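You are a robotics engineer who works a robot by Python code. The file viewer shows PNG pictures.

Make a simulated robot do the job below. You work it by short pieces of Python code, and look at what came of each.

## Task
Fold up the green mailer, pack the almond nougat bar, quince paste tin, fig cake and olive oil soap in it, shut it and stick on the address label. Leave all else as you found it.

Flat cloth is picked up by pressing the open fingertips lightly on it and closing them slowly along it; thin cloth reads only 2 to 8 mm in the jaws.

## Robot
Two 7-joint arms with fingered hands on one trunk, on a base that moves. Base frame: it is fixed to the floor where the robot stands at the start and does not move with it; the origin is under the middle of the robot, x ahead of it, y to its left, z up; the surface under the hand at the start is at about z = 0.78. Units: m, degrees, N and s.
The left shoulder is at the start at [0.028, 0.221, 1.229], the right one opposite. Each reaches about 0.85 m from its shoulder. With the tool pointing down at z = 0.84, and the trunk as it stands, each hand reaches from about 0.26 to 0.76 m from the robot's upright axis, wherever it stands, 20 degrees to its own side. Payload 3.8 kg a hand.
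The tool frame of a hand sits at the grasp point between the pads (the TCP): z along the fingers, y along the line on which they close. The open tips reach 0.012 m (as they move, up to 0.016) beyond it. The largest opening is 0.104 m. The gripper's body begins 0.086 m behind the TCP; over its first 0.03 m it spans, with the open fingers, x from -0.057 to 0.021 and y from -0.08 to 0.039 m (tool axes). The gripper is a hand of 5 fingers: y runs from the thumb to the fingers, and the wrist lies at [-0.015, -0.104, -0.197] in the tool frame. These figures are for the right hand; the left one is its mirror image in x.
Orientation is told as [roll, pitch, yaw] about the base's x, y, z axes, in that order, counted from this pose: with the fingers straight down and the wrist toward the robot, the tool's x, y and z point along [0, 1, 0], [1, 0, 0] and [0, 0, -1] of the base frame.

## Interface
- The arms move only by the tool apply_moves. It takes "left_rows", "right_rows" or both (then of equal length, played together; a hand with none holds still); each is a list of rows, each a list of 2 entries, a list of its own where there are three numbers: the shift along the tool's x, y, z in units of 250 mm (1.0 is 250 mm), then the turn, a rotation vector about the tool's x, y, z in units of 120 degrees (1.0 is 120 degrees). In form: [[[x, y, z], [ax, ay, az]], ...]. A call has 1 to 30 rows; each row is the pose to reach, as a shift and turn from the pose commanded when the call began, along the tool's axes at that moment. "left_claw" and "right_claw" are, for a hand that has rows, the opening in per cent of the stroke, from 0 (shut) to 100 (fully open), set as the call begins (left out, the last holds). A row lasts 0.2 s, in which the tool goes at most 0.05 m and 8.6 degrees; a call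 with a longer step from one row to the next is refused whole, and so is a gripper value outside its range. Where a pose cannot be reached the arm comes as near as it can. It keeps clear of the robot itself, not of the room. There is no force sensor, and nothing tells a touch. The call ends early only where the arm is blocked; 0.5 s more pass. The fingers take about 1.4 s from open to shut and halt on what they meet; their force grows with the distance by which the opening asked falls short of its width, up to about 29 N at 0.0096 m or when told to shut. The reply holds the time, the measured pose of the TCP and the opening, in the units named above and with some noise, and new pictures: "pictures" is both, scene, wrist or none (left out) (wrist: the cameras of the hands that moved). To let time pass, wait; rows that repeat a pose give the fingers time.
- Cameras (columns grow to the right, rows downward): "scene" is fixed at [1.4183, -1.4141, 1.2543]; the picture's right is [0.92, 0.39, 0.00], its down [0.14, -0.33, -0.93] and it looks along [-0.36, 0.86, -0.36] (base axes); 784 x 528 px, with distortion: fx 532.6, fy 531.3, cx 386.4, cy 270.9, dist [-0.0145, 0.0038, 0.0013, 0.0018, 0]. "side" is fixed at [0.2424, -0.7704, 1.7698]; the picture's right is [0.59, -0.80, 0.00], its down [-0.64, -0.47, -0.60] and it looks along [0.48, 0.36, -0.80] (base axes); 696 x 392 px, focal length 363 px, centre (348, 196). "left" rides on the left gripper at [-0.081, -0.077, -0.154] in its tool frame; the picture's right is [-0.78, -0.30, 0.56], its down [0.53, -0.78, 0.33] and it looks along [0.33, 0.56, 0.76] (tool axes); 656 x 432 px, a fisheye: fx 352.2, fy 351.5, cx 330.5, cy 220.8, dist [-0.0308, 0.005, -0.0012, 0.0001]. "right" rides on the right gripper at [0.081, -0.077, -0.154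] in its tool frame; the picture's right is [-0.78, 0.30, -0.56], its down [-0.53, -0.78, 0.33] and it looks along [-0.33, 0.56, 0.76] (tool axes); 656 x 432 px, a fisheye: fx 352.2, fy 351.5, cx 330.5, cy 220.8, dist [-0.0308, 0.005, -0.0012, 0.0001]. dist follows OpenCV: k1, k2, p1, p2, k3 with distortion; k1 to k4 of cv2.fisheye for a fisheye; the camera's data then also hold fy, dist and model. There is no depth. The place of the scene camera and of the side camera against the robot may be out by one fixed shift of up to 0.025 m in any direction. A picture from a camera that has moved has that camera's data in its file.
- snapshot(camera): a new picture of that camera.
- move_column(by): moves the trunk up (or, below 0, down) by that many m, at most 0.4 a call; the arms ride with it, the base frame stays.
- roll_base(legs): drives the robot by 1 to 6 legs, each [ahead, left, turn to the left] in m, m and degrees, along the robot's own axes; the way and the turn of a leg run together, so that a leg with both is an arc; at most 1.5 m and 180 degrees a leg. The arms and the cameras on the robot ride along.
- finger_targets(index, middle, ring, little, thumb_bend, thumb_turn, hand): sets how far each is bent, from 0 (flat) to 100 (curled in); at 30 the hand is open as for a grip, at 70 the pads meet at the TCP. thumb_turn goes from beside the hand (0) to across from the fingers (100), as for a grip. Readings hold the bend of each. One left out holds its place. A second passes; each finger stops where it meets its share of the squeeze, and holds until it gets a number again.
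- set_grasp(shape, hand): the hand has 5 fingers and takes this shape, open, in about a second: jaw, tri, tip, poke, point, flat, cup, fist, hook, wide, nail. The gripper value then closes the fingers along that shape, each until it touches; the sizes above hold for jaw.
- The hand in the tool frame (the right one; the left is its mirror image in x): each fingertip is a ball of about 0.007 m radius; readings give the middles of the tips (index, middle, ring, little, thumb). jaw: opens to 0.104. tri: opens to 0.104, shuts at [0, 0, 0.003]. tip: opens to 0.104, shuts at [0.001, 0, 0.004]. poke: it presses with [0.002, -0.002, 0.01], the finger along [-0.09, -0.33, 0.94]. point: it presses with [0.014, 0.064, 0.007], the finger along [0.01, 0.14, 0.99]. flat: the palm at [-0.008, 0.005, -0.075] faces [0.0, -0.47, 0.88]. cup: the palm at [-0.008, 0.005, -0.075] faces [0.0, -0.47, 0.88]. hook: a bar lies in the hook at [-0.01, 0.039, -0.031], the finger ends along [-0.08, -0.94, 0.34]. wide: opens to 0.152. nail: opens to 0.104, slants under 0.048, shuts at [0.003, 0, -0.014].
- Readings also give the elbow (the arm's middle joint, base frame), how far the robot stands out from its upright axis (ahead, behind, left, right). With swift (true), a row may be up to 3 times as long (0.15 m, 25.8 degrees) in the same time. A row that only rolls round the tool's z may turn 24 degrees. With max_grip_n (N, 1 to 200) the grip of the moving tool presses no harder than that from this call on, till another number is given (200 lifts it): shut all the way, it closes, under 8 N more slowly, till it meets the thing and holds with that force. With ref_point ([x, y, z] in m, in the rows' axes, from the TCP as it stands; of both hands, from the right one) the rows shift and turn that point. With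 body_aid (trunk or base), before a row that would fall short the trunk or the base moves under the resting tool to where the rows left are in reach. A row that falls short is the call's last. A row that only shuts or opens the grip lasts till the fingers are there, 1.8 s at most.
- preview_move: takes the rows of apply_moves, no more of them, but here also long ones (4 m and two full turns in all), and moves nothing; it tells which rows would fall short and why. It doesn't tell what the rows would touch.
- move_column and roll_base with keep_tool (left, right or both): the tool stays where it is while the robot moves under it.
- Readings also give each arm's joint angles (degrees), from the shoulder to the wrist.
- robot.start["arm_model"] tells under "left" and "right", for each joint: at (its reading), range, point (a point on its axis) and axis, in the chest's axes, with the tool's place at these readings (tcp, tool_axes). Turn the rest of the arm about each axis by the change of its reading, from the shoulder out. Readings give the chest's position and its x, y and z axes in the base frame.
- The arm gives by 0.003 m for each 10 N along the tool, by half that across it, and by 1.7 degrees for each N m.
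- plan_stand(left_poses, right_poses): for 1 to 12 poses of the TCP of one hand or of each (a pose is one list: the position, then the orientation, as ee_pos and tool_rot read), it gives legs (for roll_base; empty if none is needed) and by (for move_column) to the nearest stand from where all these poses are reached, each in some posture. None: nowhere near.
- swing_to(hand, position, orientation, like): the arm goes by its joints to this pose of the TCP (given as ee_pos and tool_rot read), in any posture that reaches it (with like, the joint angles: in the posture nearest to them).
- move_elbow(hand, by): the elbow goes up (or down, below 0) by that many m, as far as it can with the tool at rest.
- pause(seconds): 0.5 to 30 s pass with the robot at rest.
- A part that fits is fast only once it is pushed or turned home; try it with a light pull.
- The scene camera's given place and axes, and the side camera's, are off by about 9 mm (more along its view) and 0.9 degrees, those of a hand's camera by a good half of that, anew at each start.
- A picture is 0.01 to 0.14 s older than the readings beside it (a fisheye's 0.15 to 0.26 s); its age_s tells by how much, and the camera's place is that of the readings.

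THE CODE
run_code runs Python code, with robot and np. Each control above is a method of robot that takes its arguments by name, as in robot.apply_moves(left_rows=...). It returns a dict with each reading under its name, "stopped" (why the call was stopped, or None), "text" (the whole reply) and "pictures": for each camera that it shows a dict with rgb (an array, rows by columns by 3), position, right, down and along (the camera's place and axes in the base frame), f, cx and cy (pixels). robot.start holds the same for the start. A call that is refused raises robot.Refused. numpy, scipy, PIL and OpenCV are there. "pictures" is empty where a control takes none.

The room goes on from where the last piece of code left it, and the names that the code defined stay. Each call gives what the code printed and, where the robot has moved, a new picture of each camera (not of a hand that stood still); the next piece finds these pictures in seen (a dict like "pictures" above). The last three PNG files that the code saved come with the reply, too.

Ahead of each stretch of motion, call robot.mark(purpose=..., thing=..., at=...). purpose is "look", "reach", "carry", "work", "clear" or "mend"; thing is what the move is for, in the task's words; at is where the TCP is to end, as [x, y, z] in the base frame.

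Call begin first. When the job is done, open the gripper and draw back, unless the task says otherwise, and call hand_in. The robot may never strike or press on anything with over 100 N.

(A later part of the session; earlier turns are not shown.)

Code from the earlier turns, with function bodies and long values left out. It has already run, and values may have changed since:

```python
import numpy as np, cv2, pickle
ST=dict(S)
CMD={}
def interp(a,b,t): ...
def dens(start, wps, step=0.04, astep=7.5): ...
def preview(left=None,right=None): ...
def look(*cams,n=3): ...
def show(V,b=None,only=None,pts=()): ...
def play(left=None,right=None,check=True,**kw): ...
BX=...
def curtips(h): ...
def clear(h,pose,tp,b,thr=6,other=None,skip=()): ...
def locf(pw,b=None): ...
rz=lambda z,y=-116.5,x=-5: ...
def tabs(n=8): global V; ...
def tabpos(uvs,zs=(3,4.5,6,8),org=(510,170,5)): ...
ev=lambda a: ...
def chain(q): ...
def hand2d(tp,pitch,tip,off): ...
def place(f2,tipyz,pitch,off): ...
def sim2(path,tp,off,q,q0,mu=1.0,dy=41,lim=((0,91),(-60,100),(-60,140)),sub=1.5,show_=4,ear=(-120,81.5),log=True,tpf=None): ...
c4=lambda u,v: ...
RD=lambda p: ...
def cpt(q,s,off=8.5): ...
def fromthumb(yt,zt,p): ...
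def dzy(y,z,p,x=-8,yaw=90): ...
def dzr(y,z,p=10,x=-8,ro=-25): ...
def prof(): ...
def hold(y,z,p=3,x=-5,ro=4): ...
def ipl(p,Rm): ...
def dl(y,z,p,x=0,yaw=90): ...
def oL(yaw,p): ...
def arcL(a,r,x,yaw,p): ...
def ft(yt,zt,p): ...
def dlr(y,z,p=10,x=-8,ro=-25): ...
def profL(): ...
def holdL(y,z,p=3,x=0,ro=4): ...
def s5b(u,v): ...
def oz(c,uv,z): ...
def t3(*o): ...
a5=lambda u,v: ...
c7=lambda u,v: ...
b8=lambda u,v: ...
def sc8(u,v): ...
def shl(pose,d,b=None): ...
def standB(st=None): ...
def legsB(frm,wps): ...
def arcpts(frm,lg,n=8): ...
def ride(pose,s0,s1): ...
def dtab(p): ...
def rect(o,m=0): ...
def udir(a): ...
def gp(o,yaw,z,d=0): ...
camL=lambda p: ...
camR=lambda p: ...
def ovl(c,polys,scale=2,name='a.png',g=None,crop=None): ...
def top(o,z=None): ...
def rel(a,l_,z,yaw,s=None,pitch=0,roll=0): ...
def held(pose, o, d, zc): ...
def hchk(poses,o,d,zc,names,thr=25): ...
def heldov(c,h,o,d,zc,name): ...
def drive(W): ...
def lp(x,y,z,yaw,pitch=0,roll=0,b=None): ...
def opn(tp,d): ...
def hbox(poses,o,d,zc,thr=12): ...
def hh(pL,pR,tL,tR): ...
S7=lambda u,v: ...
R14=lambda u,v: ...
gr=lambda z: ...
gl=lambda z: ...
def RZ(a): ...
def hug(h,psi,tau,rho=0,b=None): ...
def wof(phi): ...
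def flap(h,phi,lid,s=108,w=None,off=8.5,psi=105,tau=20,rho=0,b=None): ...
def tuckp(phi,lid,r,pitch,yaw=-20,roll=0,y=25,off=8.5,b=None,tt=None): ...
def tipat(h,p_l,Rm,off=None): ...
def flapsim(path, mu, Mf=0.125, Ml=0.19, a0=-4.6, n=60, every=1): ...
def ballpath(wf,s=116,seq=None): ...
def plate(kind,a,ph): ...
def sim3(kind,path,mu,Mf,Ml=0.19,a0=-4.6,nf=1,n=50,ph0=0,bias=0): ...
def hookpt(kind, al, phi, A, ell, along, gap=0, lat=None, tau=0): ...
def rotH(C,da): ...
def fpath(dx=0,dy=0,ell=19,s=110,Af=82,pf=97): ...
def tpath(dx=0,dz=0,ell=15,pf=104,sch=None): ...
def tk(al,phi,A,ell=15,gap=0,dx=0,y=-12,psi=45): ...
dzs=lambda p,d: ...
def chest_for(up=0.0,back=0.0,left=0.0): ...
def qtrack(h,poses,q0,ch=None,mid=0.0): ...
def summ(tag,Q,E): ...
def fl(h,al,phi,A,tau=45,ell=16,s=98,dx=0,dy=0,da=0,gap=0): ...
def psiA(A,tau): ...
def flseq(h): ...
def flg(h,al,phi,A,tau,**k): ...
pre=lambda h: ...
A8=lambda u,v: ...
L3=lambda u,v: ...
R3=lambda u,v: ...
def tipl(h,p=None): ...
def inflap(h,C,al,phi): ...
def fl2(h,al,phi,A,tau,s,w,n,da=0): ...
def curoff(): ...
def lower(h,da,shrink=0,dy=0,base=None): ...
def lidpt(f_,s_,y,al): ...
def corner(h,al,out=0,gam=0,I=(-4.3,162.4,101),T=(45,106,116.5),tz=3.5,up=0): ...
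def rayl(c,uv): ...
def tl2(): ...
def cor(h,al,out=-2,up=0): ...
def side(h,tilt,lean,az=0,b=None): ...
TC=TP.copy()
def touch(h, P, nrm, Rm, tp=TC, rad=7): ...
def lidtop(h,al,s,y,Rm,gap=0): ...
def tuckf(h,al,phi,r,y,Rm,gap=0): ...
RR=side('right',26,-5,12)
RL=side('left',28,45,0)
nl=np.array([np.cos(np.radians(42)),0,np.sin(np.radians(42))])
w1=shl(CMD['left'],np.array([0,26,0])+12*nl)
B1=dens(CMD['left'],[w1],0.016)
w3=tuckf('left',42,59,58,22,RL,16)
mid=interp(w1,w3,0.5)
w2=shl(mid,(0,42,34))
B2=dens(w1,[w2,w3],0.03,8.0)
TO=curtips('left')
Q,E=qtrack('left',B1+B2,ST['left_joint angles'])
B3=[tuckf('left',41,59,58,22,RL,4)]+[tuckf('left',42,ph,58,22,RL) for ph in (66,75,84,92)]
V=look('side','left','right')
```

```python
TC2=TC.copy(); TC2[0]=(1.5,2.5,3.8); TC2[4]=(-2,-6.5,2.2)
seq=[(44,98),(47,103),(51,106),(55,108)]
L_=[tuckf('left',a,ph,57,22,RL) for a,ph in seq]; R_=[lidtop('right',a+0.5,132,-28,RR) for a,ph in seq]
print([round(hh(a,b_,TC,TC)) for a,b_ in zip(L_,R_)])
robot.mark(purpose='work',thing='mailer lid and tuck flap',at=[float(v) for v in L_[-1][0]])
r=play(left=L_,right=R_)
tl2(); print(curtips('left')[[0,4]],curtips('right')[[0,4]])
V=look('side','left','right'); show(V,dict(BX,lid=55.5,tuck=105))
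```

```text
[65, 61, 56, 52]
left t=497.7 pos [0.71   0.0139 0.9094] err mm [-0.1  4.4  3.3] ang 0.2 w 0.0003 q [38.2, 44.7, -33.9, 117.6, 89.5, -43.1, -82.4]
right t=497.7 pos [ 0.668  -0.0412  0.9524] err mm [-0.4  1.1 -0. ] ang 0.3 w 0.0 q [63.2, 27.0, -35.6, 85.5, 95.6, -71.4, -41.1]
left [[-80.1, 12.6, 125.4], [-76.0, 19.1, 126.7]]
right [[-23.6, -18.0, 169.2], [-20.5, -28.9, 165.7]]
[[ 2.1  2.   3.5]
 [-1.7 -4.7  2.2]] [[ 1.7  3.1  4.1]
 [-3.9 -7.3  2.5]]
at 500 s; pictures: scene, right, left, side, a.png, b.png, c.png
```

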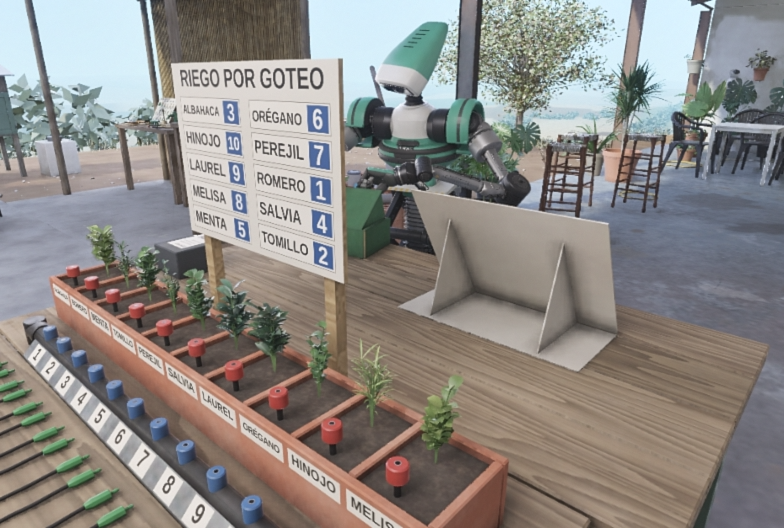

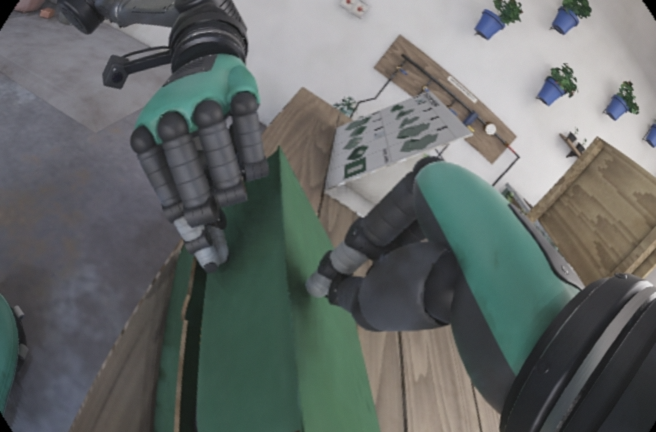

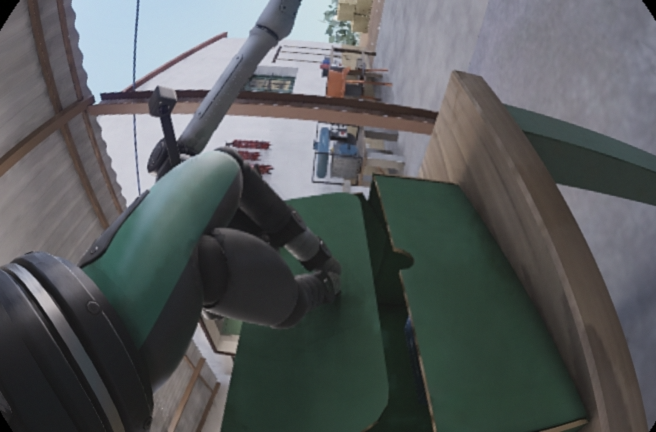

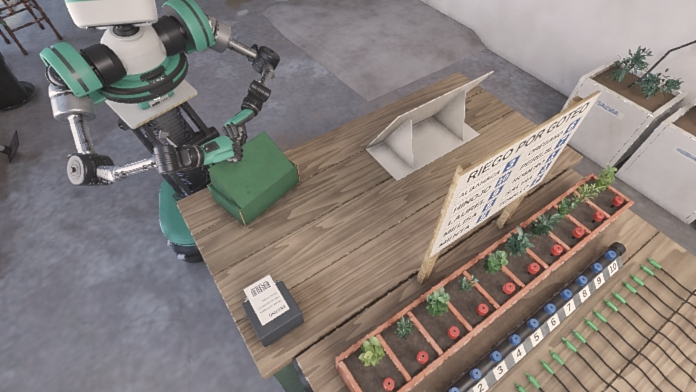

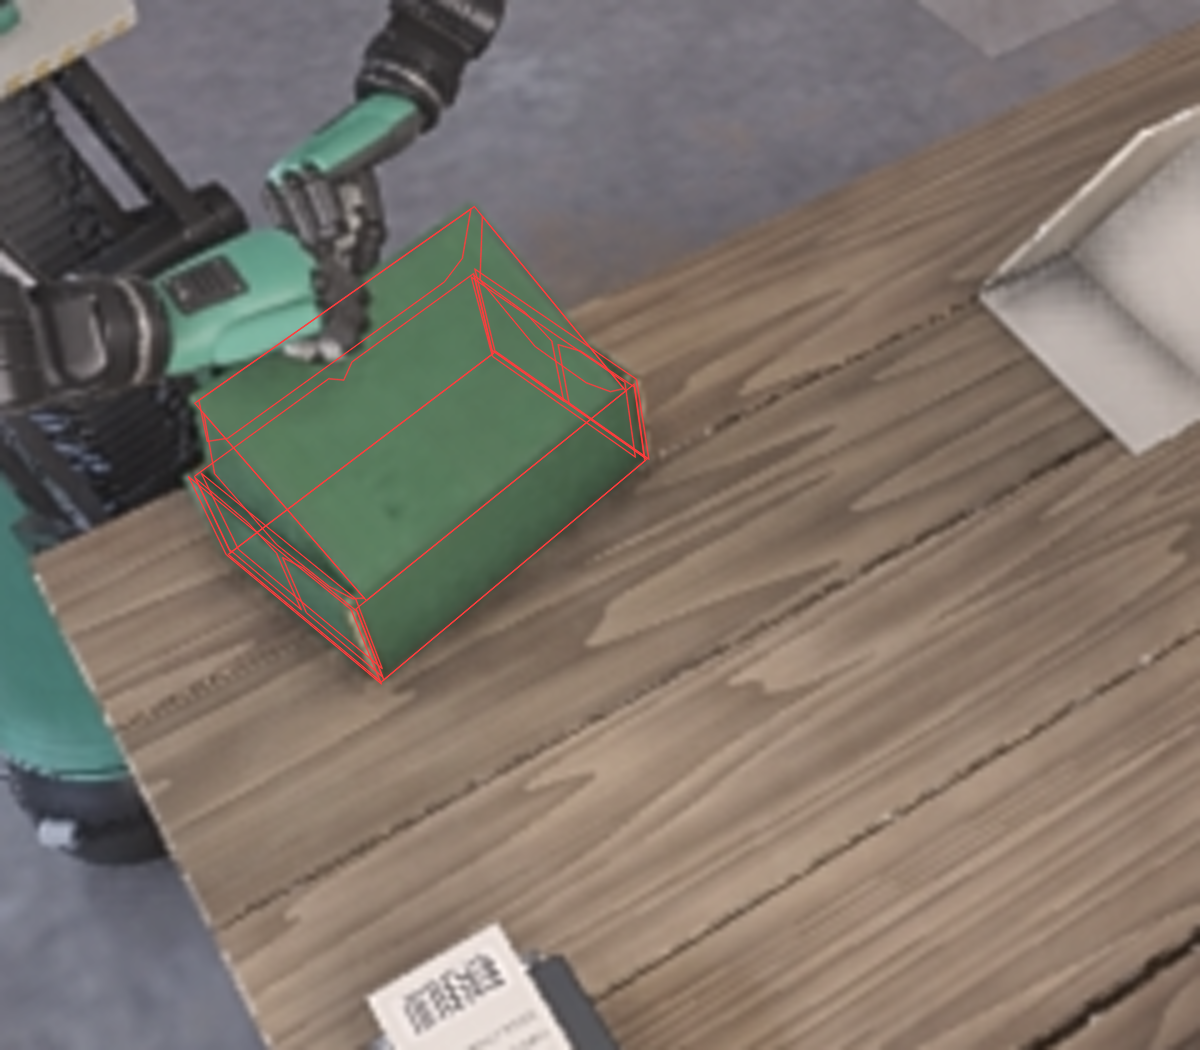

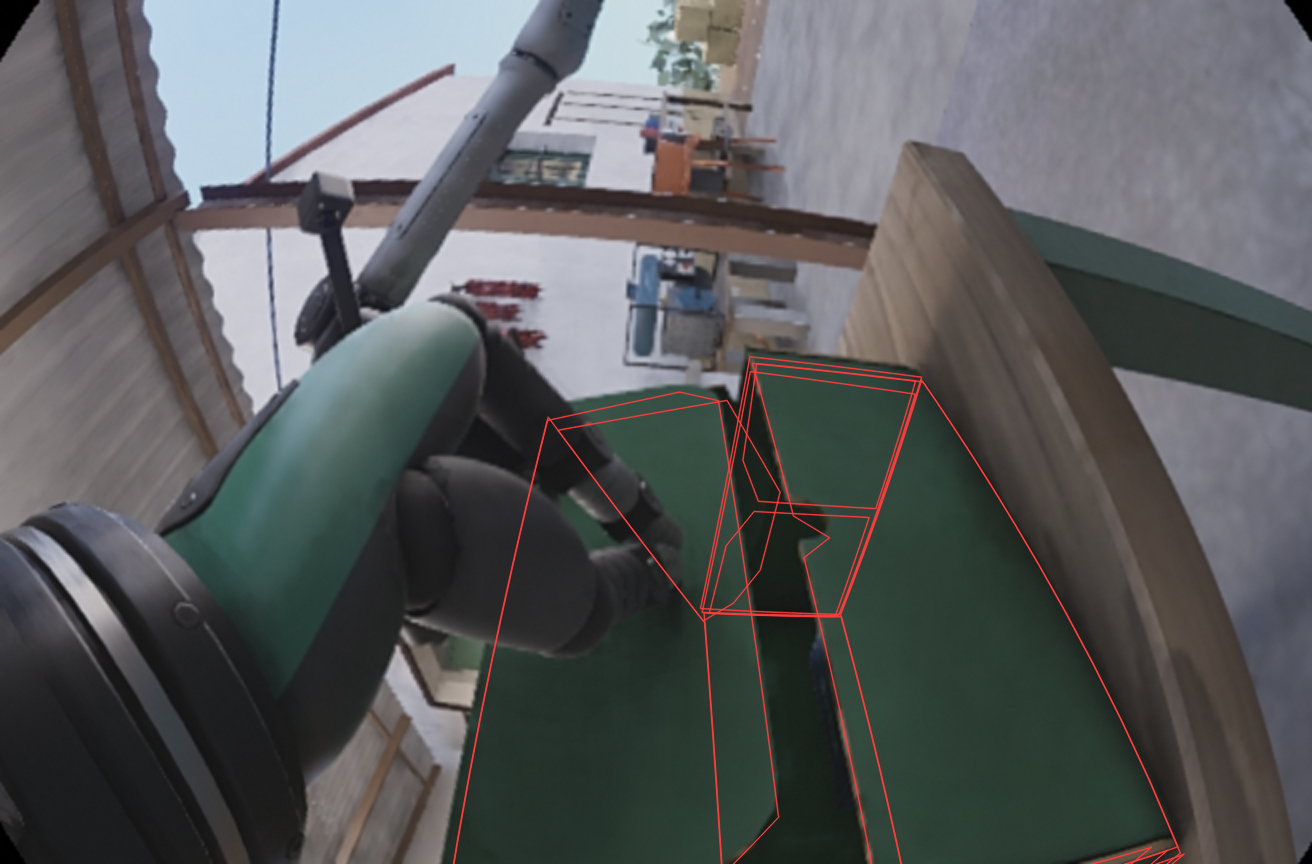

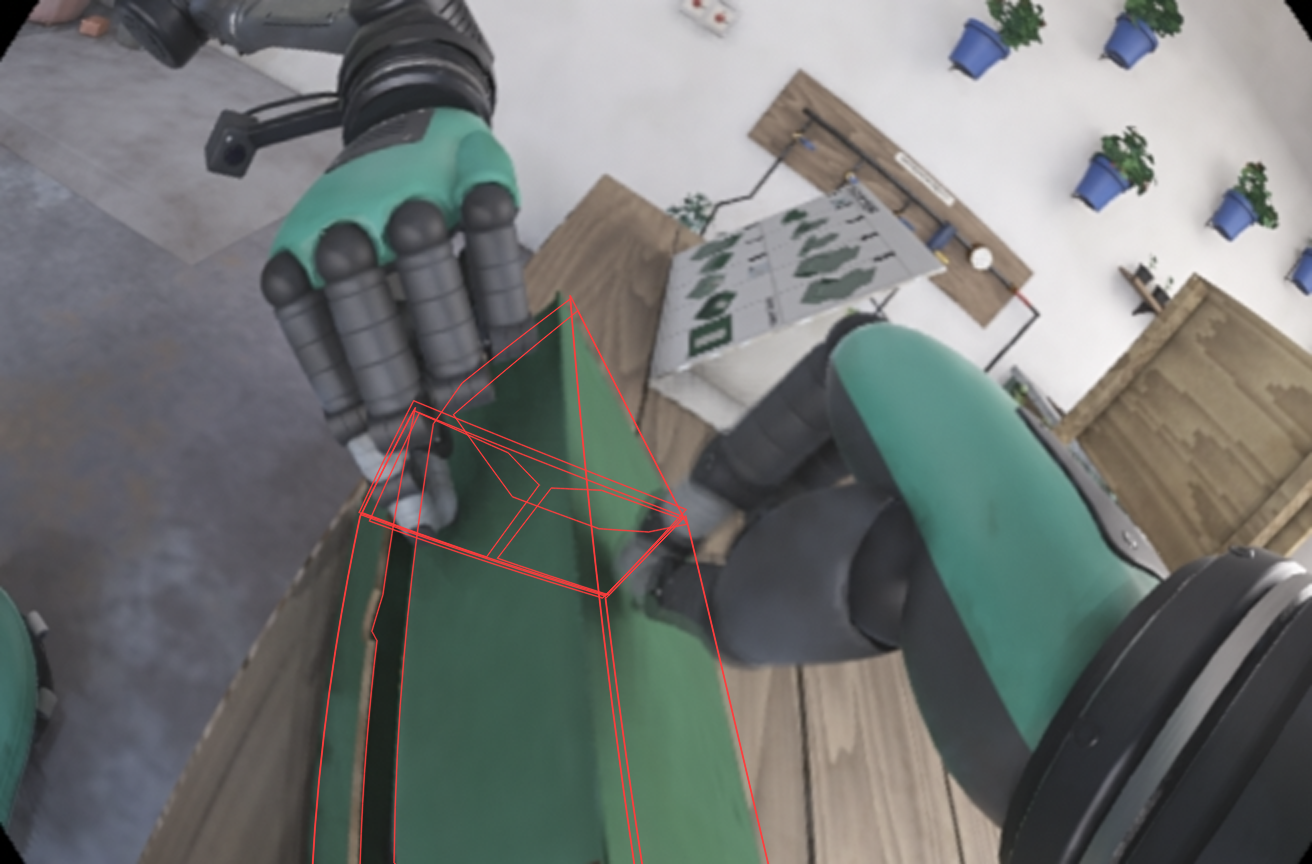

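```python
seq=[(56.5,111),(59.5,111.5),(62,111),(64,110)]
L_=[tuckf('left',a,ph,57,22,RL) for a,ph in seq]; R_=[lidtop('right',a+0.7,132,-28,RR) for a,ph in seq]
print([round(hh(a,b_,TC,TC)) for a,b_ in zip(L_,R_)]); print(clear('left',L_[-1],TC2,dict(BX,lid=65,tuck=107),10))
robot.mark(purpose='work',thing='mailer lid and tuck flap',at=[float(v) for v in L_[-1][0]])
r=play(left=L_,right=R_)
tl2(); print(curtips('left')[[0,4]],curtips('right')[[0,4]])
V=look('side','left','right'); show(V,dict(BX,lid=64.5,tuck=107))
```

```text
[48, 46, 44, 44]
{'thumbT/tuck': -3, 'thumb2/tuck': -1, 'indexT/tuck': 1, 'indexT/F': 5, 'thumbT/F': 7, 'thumb2/F': 7, 'index2/tuck': 8}
left t=501.2 pos [0.7101 0.0123 0.8824] err mm [-0.1  0.8  1.1] ang 0.1 w 0.0003 q [35.5, 43.9, -34.6, 115.8, 90.0, -41.7, -86.7]
right t=501.2 pos [ 0.6686 -0.0272  0.937 ] err mm [-0.4  3.4  2.2] ang 0.2 w 0.0 q [59.9, 28.4, -35.4, 88.6, 95.2, -70.1, -41.3]
left [[-78.5, 12.8, 98.4], [-75.0, 19.8, 98.9]]
right [[-40.1, -23.5, 153.1], [-30.1, -24.8, 152.9]]
[[ 2.1  2.   3.5]
 [-0.7 -5.2  2. ]] [[ 3.  -2.4  2.3]
 [-7.1 -1.4  2.1]]
at 504 s; pictures: scene, right, left, side, a.png, b.png, c.png
```

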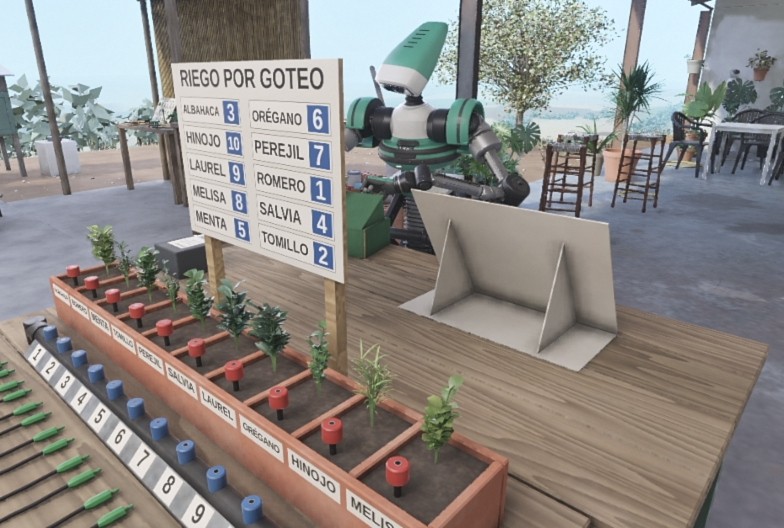

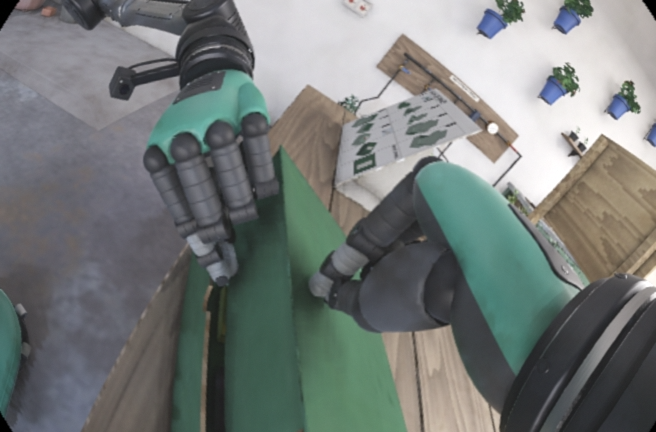

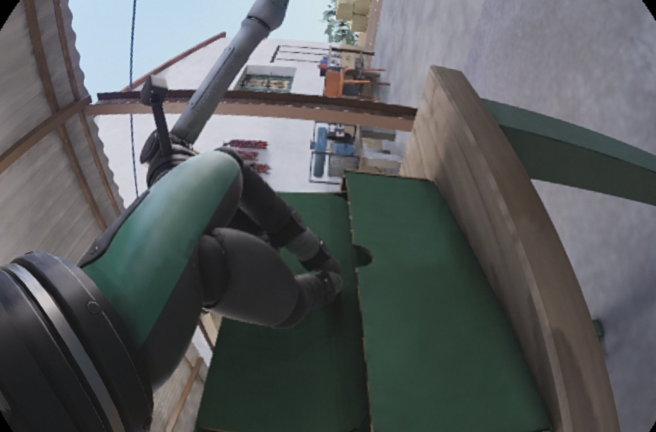

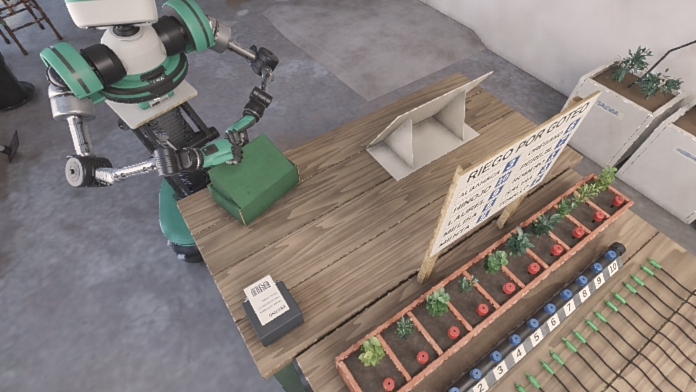

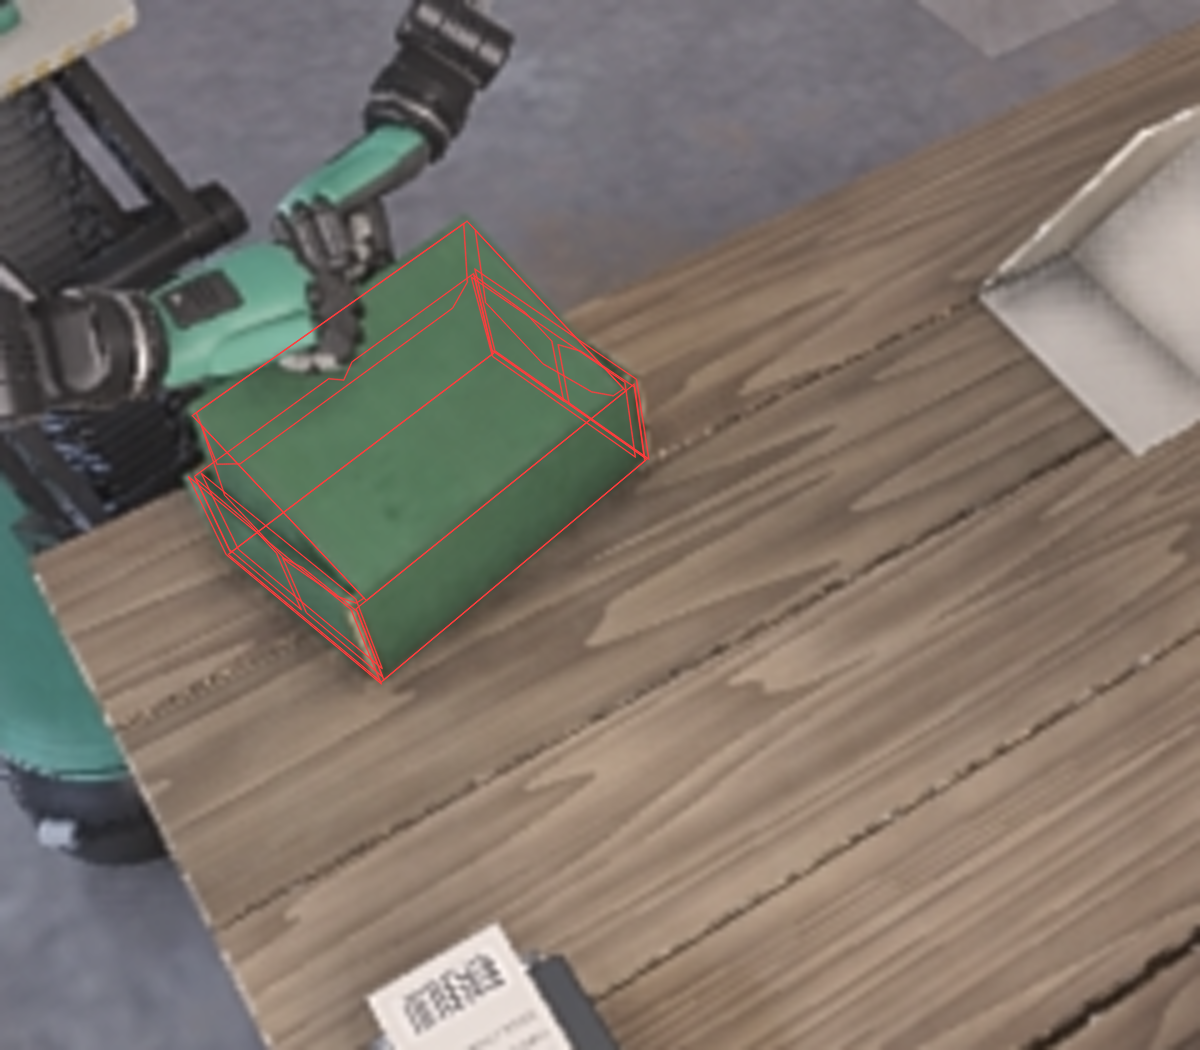

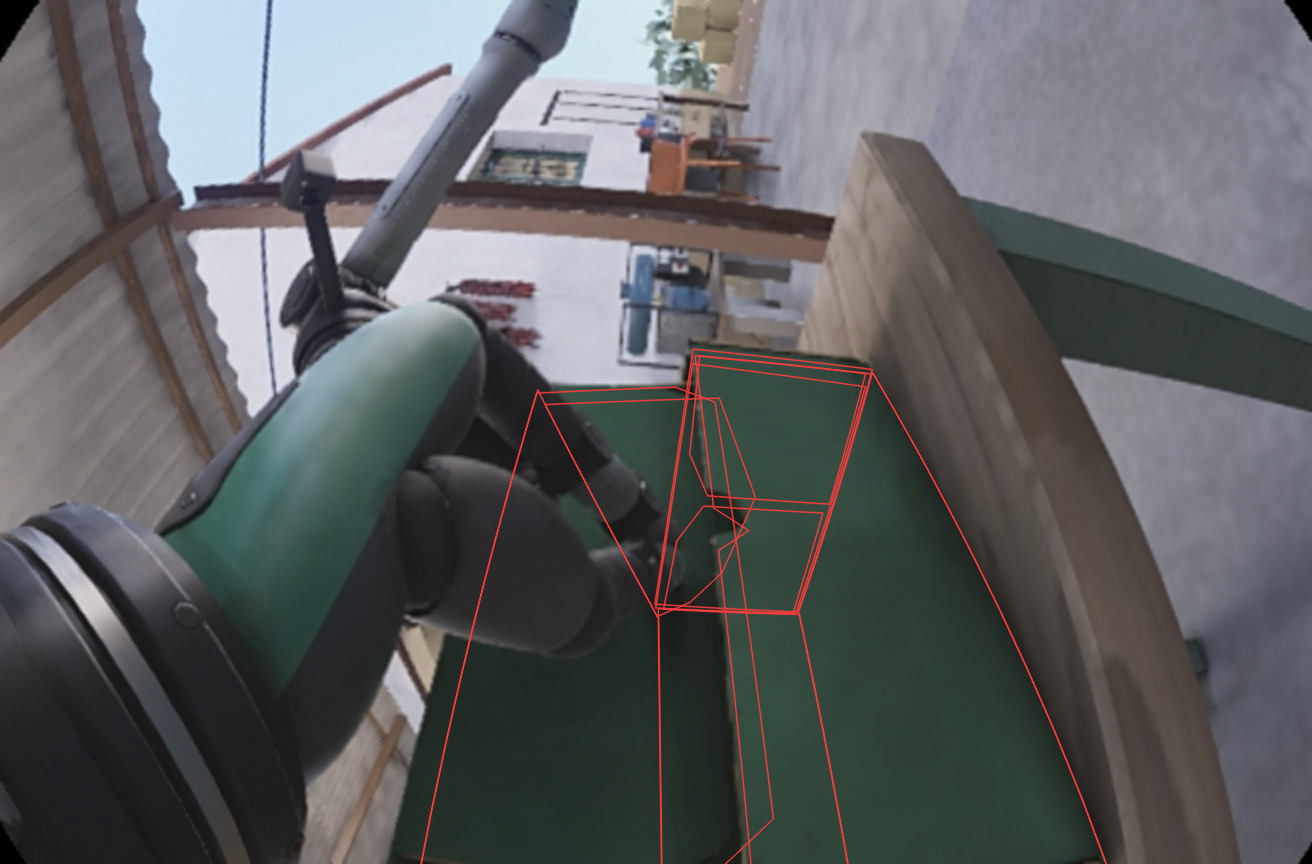

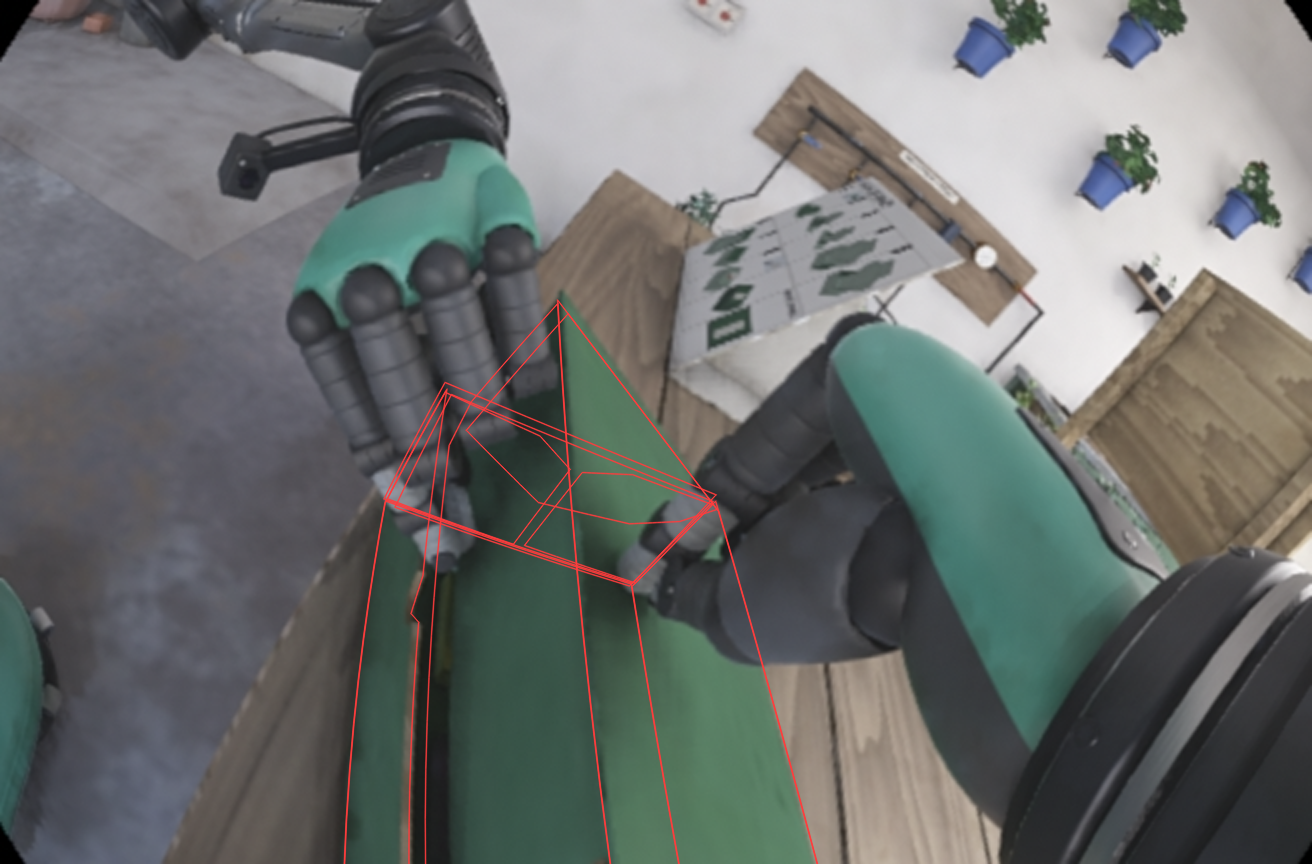

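```python
c0=CMD['left']
L_=[shl(c0,(0,0,0.5)),shl(c0,(-5,0,1.5)),shl(c0,(-16,3,4)),shl(c0,(-32,10,10)),shl(c0,(-45,22,18))]
R_=[lidtop('right',a,132,-28,RR) for a in (67.5,70,72.5,75,78)]
print([round(hh(a,b_,TC,TC)) for a,b_ in zip(L_,R_)])
for p,a in zip(L_,(65,67.5,70,72.5,75)): print(clear('left',p,TC2,dict(BX,lid=a+1,tuck=103),4))
robot.mark(purpose='work',thing='mailer lid',at=[float(v) for v in R_[-1][0]])
r=play(left=L_,right=R_)
tl2(); print(curtips('left')[[0,4]],curtips('right')[[0,4]])
V=look('side','left','right'); show(V,dict(BX,lid=76,tuck=96))
```

```text
[40, 42, 51, 64, 76]
{'thumbT/tuck': -6, 'thumb2/tuck': -4, 'indexT/tuck': -2}
{'thumbT/tuck': -1, 'thumb2/tuck': 1, 'indexT/tuck': 4}
{}
{}
{}
left t=505.8 pos [0.7337 0.0559 0.9013] err mm [-1.1  0.7  2. ] ang 0.2 w 0.0003 q [28.2, 52.9, -29.0, 126.9, 91.7, -38.9, -83.3]
right t=505.8 pos [ 0.6695 -0.0177  0.9077] err mm [-0.2  1.3  1.3] ang 0.2 w 0.0 q [55.6, 29.6, -35.4, 90.9, 94.6, -68.1, -43.0]
left [[-123.3, 33.8, 117.3], [-118.3, 42.5, 119.1]]
right [[-49.7, -21.1, 123.5], [-40.3, -24.8, 125.2]]
[[ 2.1  2.   3.5]
 [-2.8 -6.7  1.5]] [[ 3.4 -0.8  3.5]
 [-6.4 -1.2  0.5]]
at 508 s; pictures: scene, right, left, side, a.png, b.png, c.png
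```

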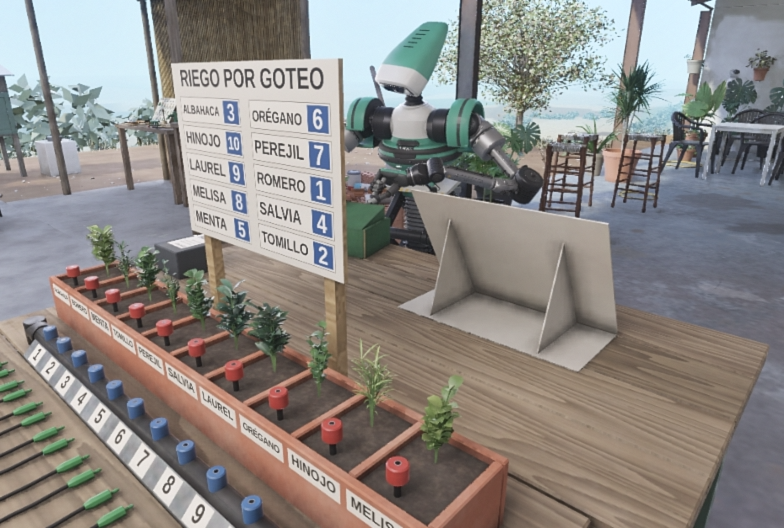

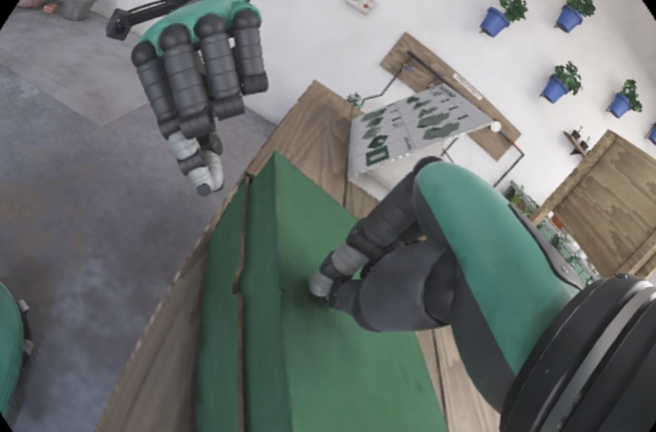

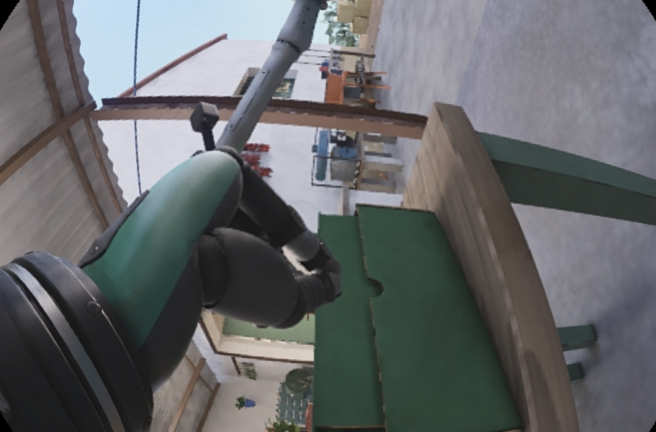

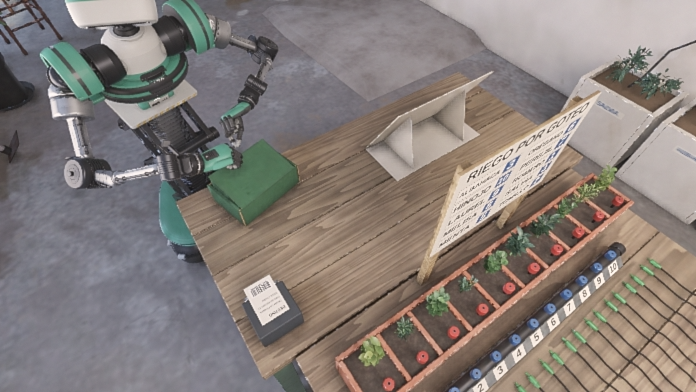

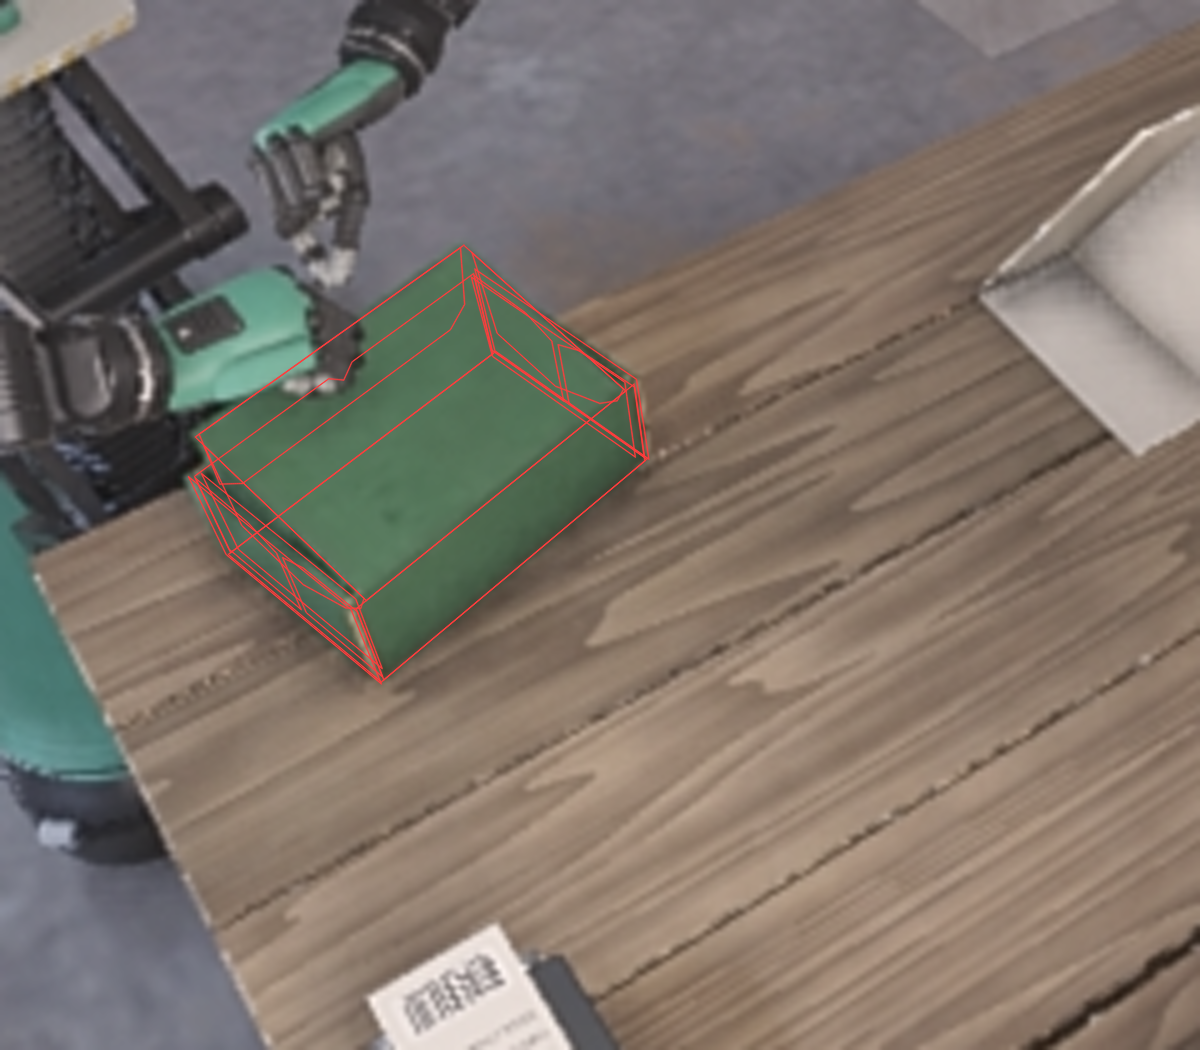

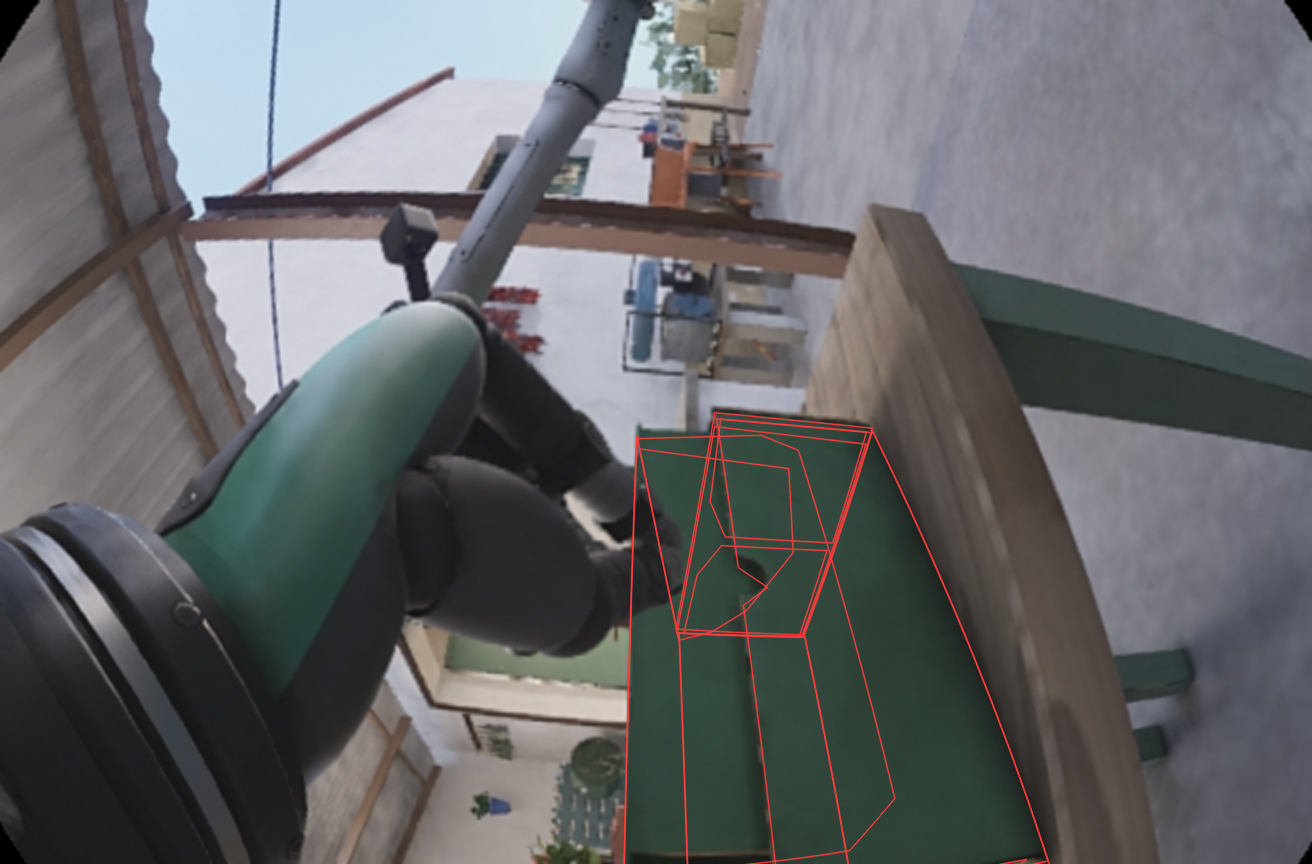

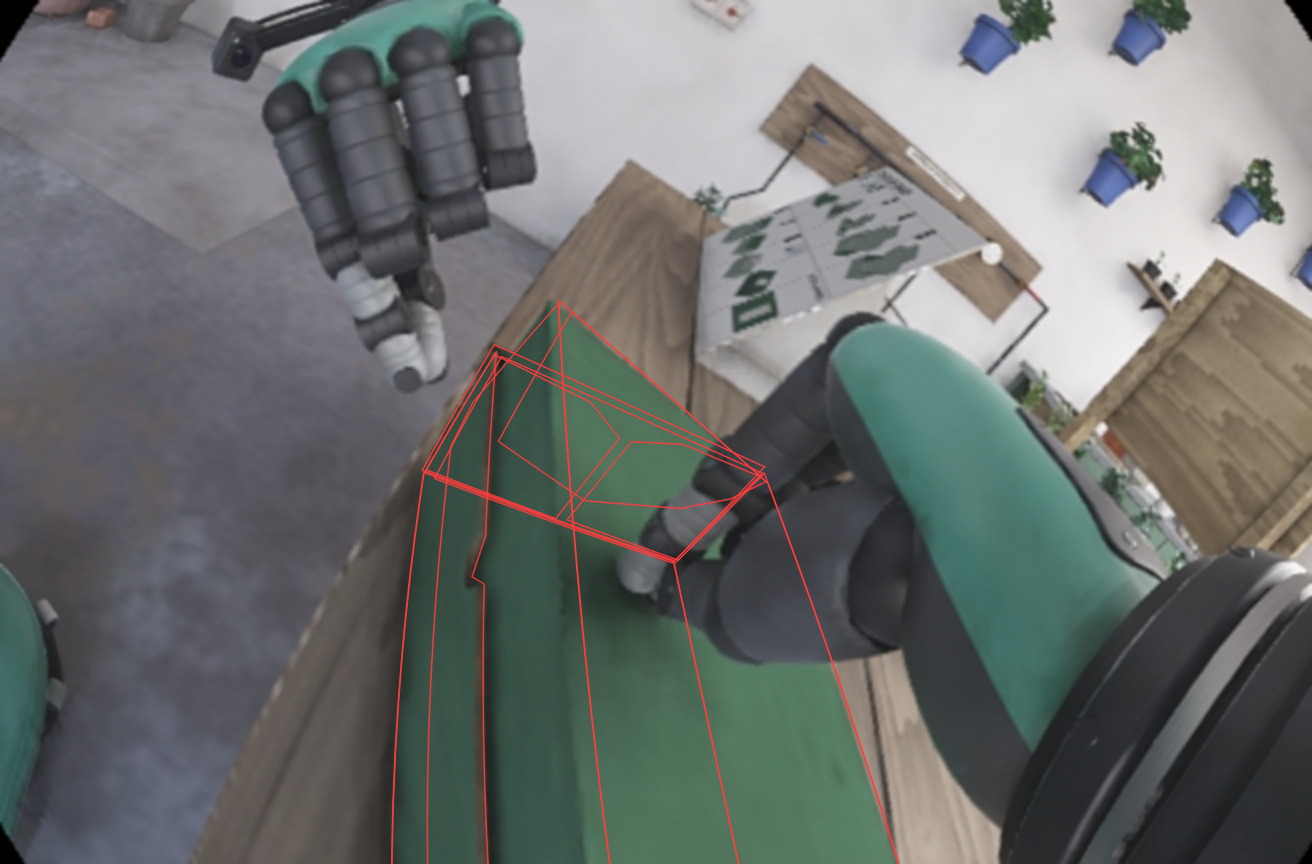

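```python
R_=[lidtop('right',a,132,-28,RR) for a in (82,85.5,88.5,91)]
robot.mark(purpose='work',thing='mailer lid',at=[float(v) for v in R_[-1][0]])
r=play(right=R_)
tl2(); print(curtips('right')[[0,4]])
V=look('side','left','right'); show(V,dict(BX,lid=90,tuck=90))
```

```text
right t=510.3 pos [ 0.6678 -0.013   0.8789] err mm [-2.2  1.2  2. ] ang 0.2 w 0.0 q [52.1, 29.8, -35.7, 91.0, 94.1, -66.3, -45.9]
left [[-123.6, 33.7, 117.3], [-118.5, 42.3, 119.1]]
right [[-54.3, -23.1, 94.7], [-43.5, -25.5, 97.0]]
[[ 3.4 -0.8  3.5]
 [-7.4  0.5  0.5]]
at 513 s; pictures: scene, right, side, a.png, b.png, c.png
```

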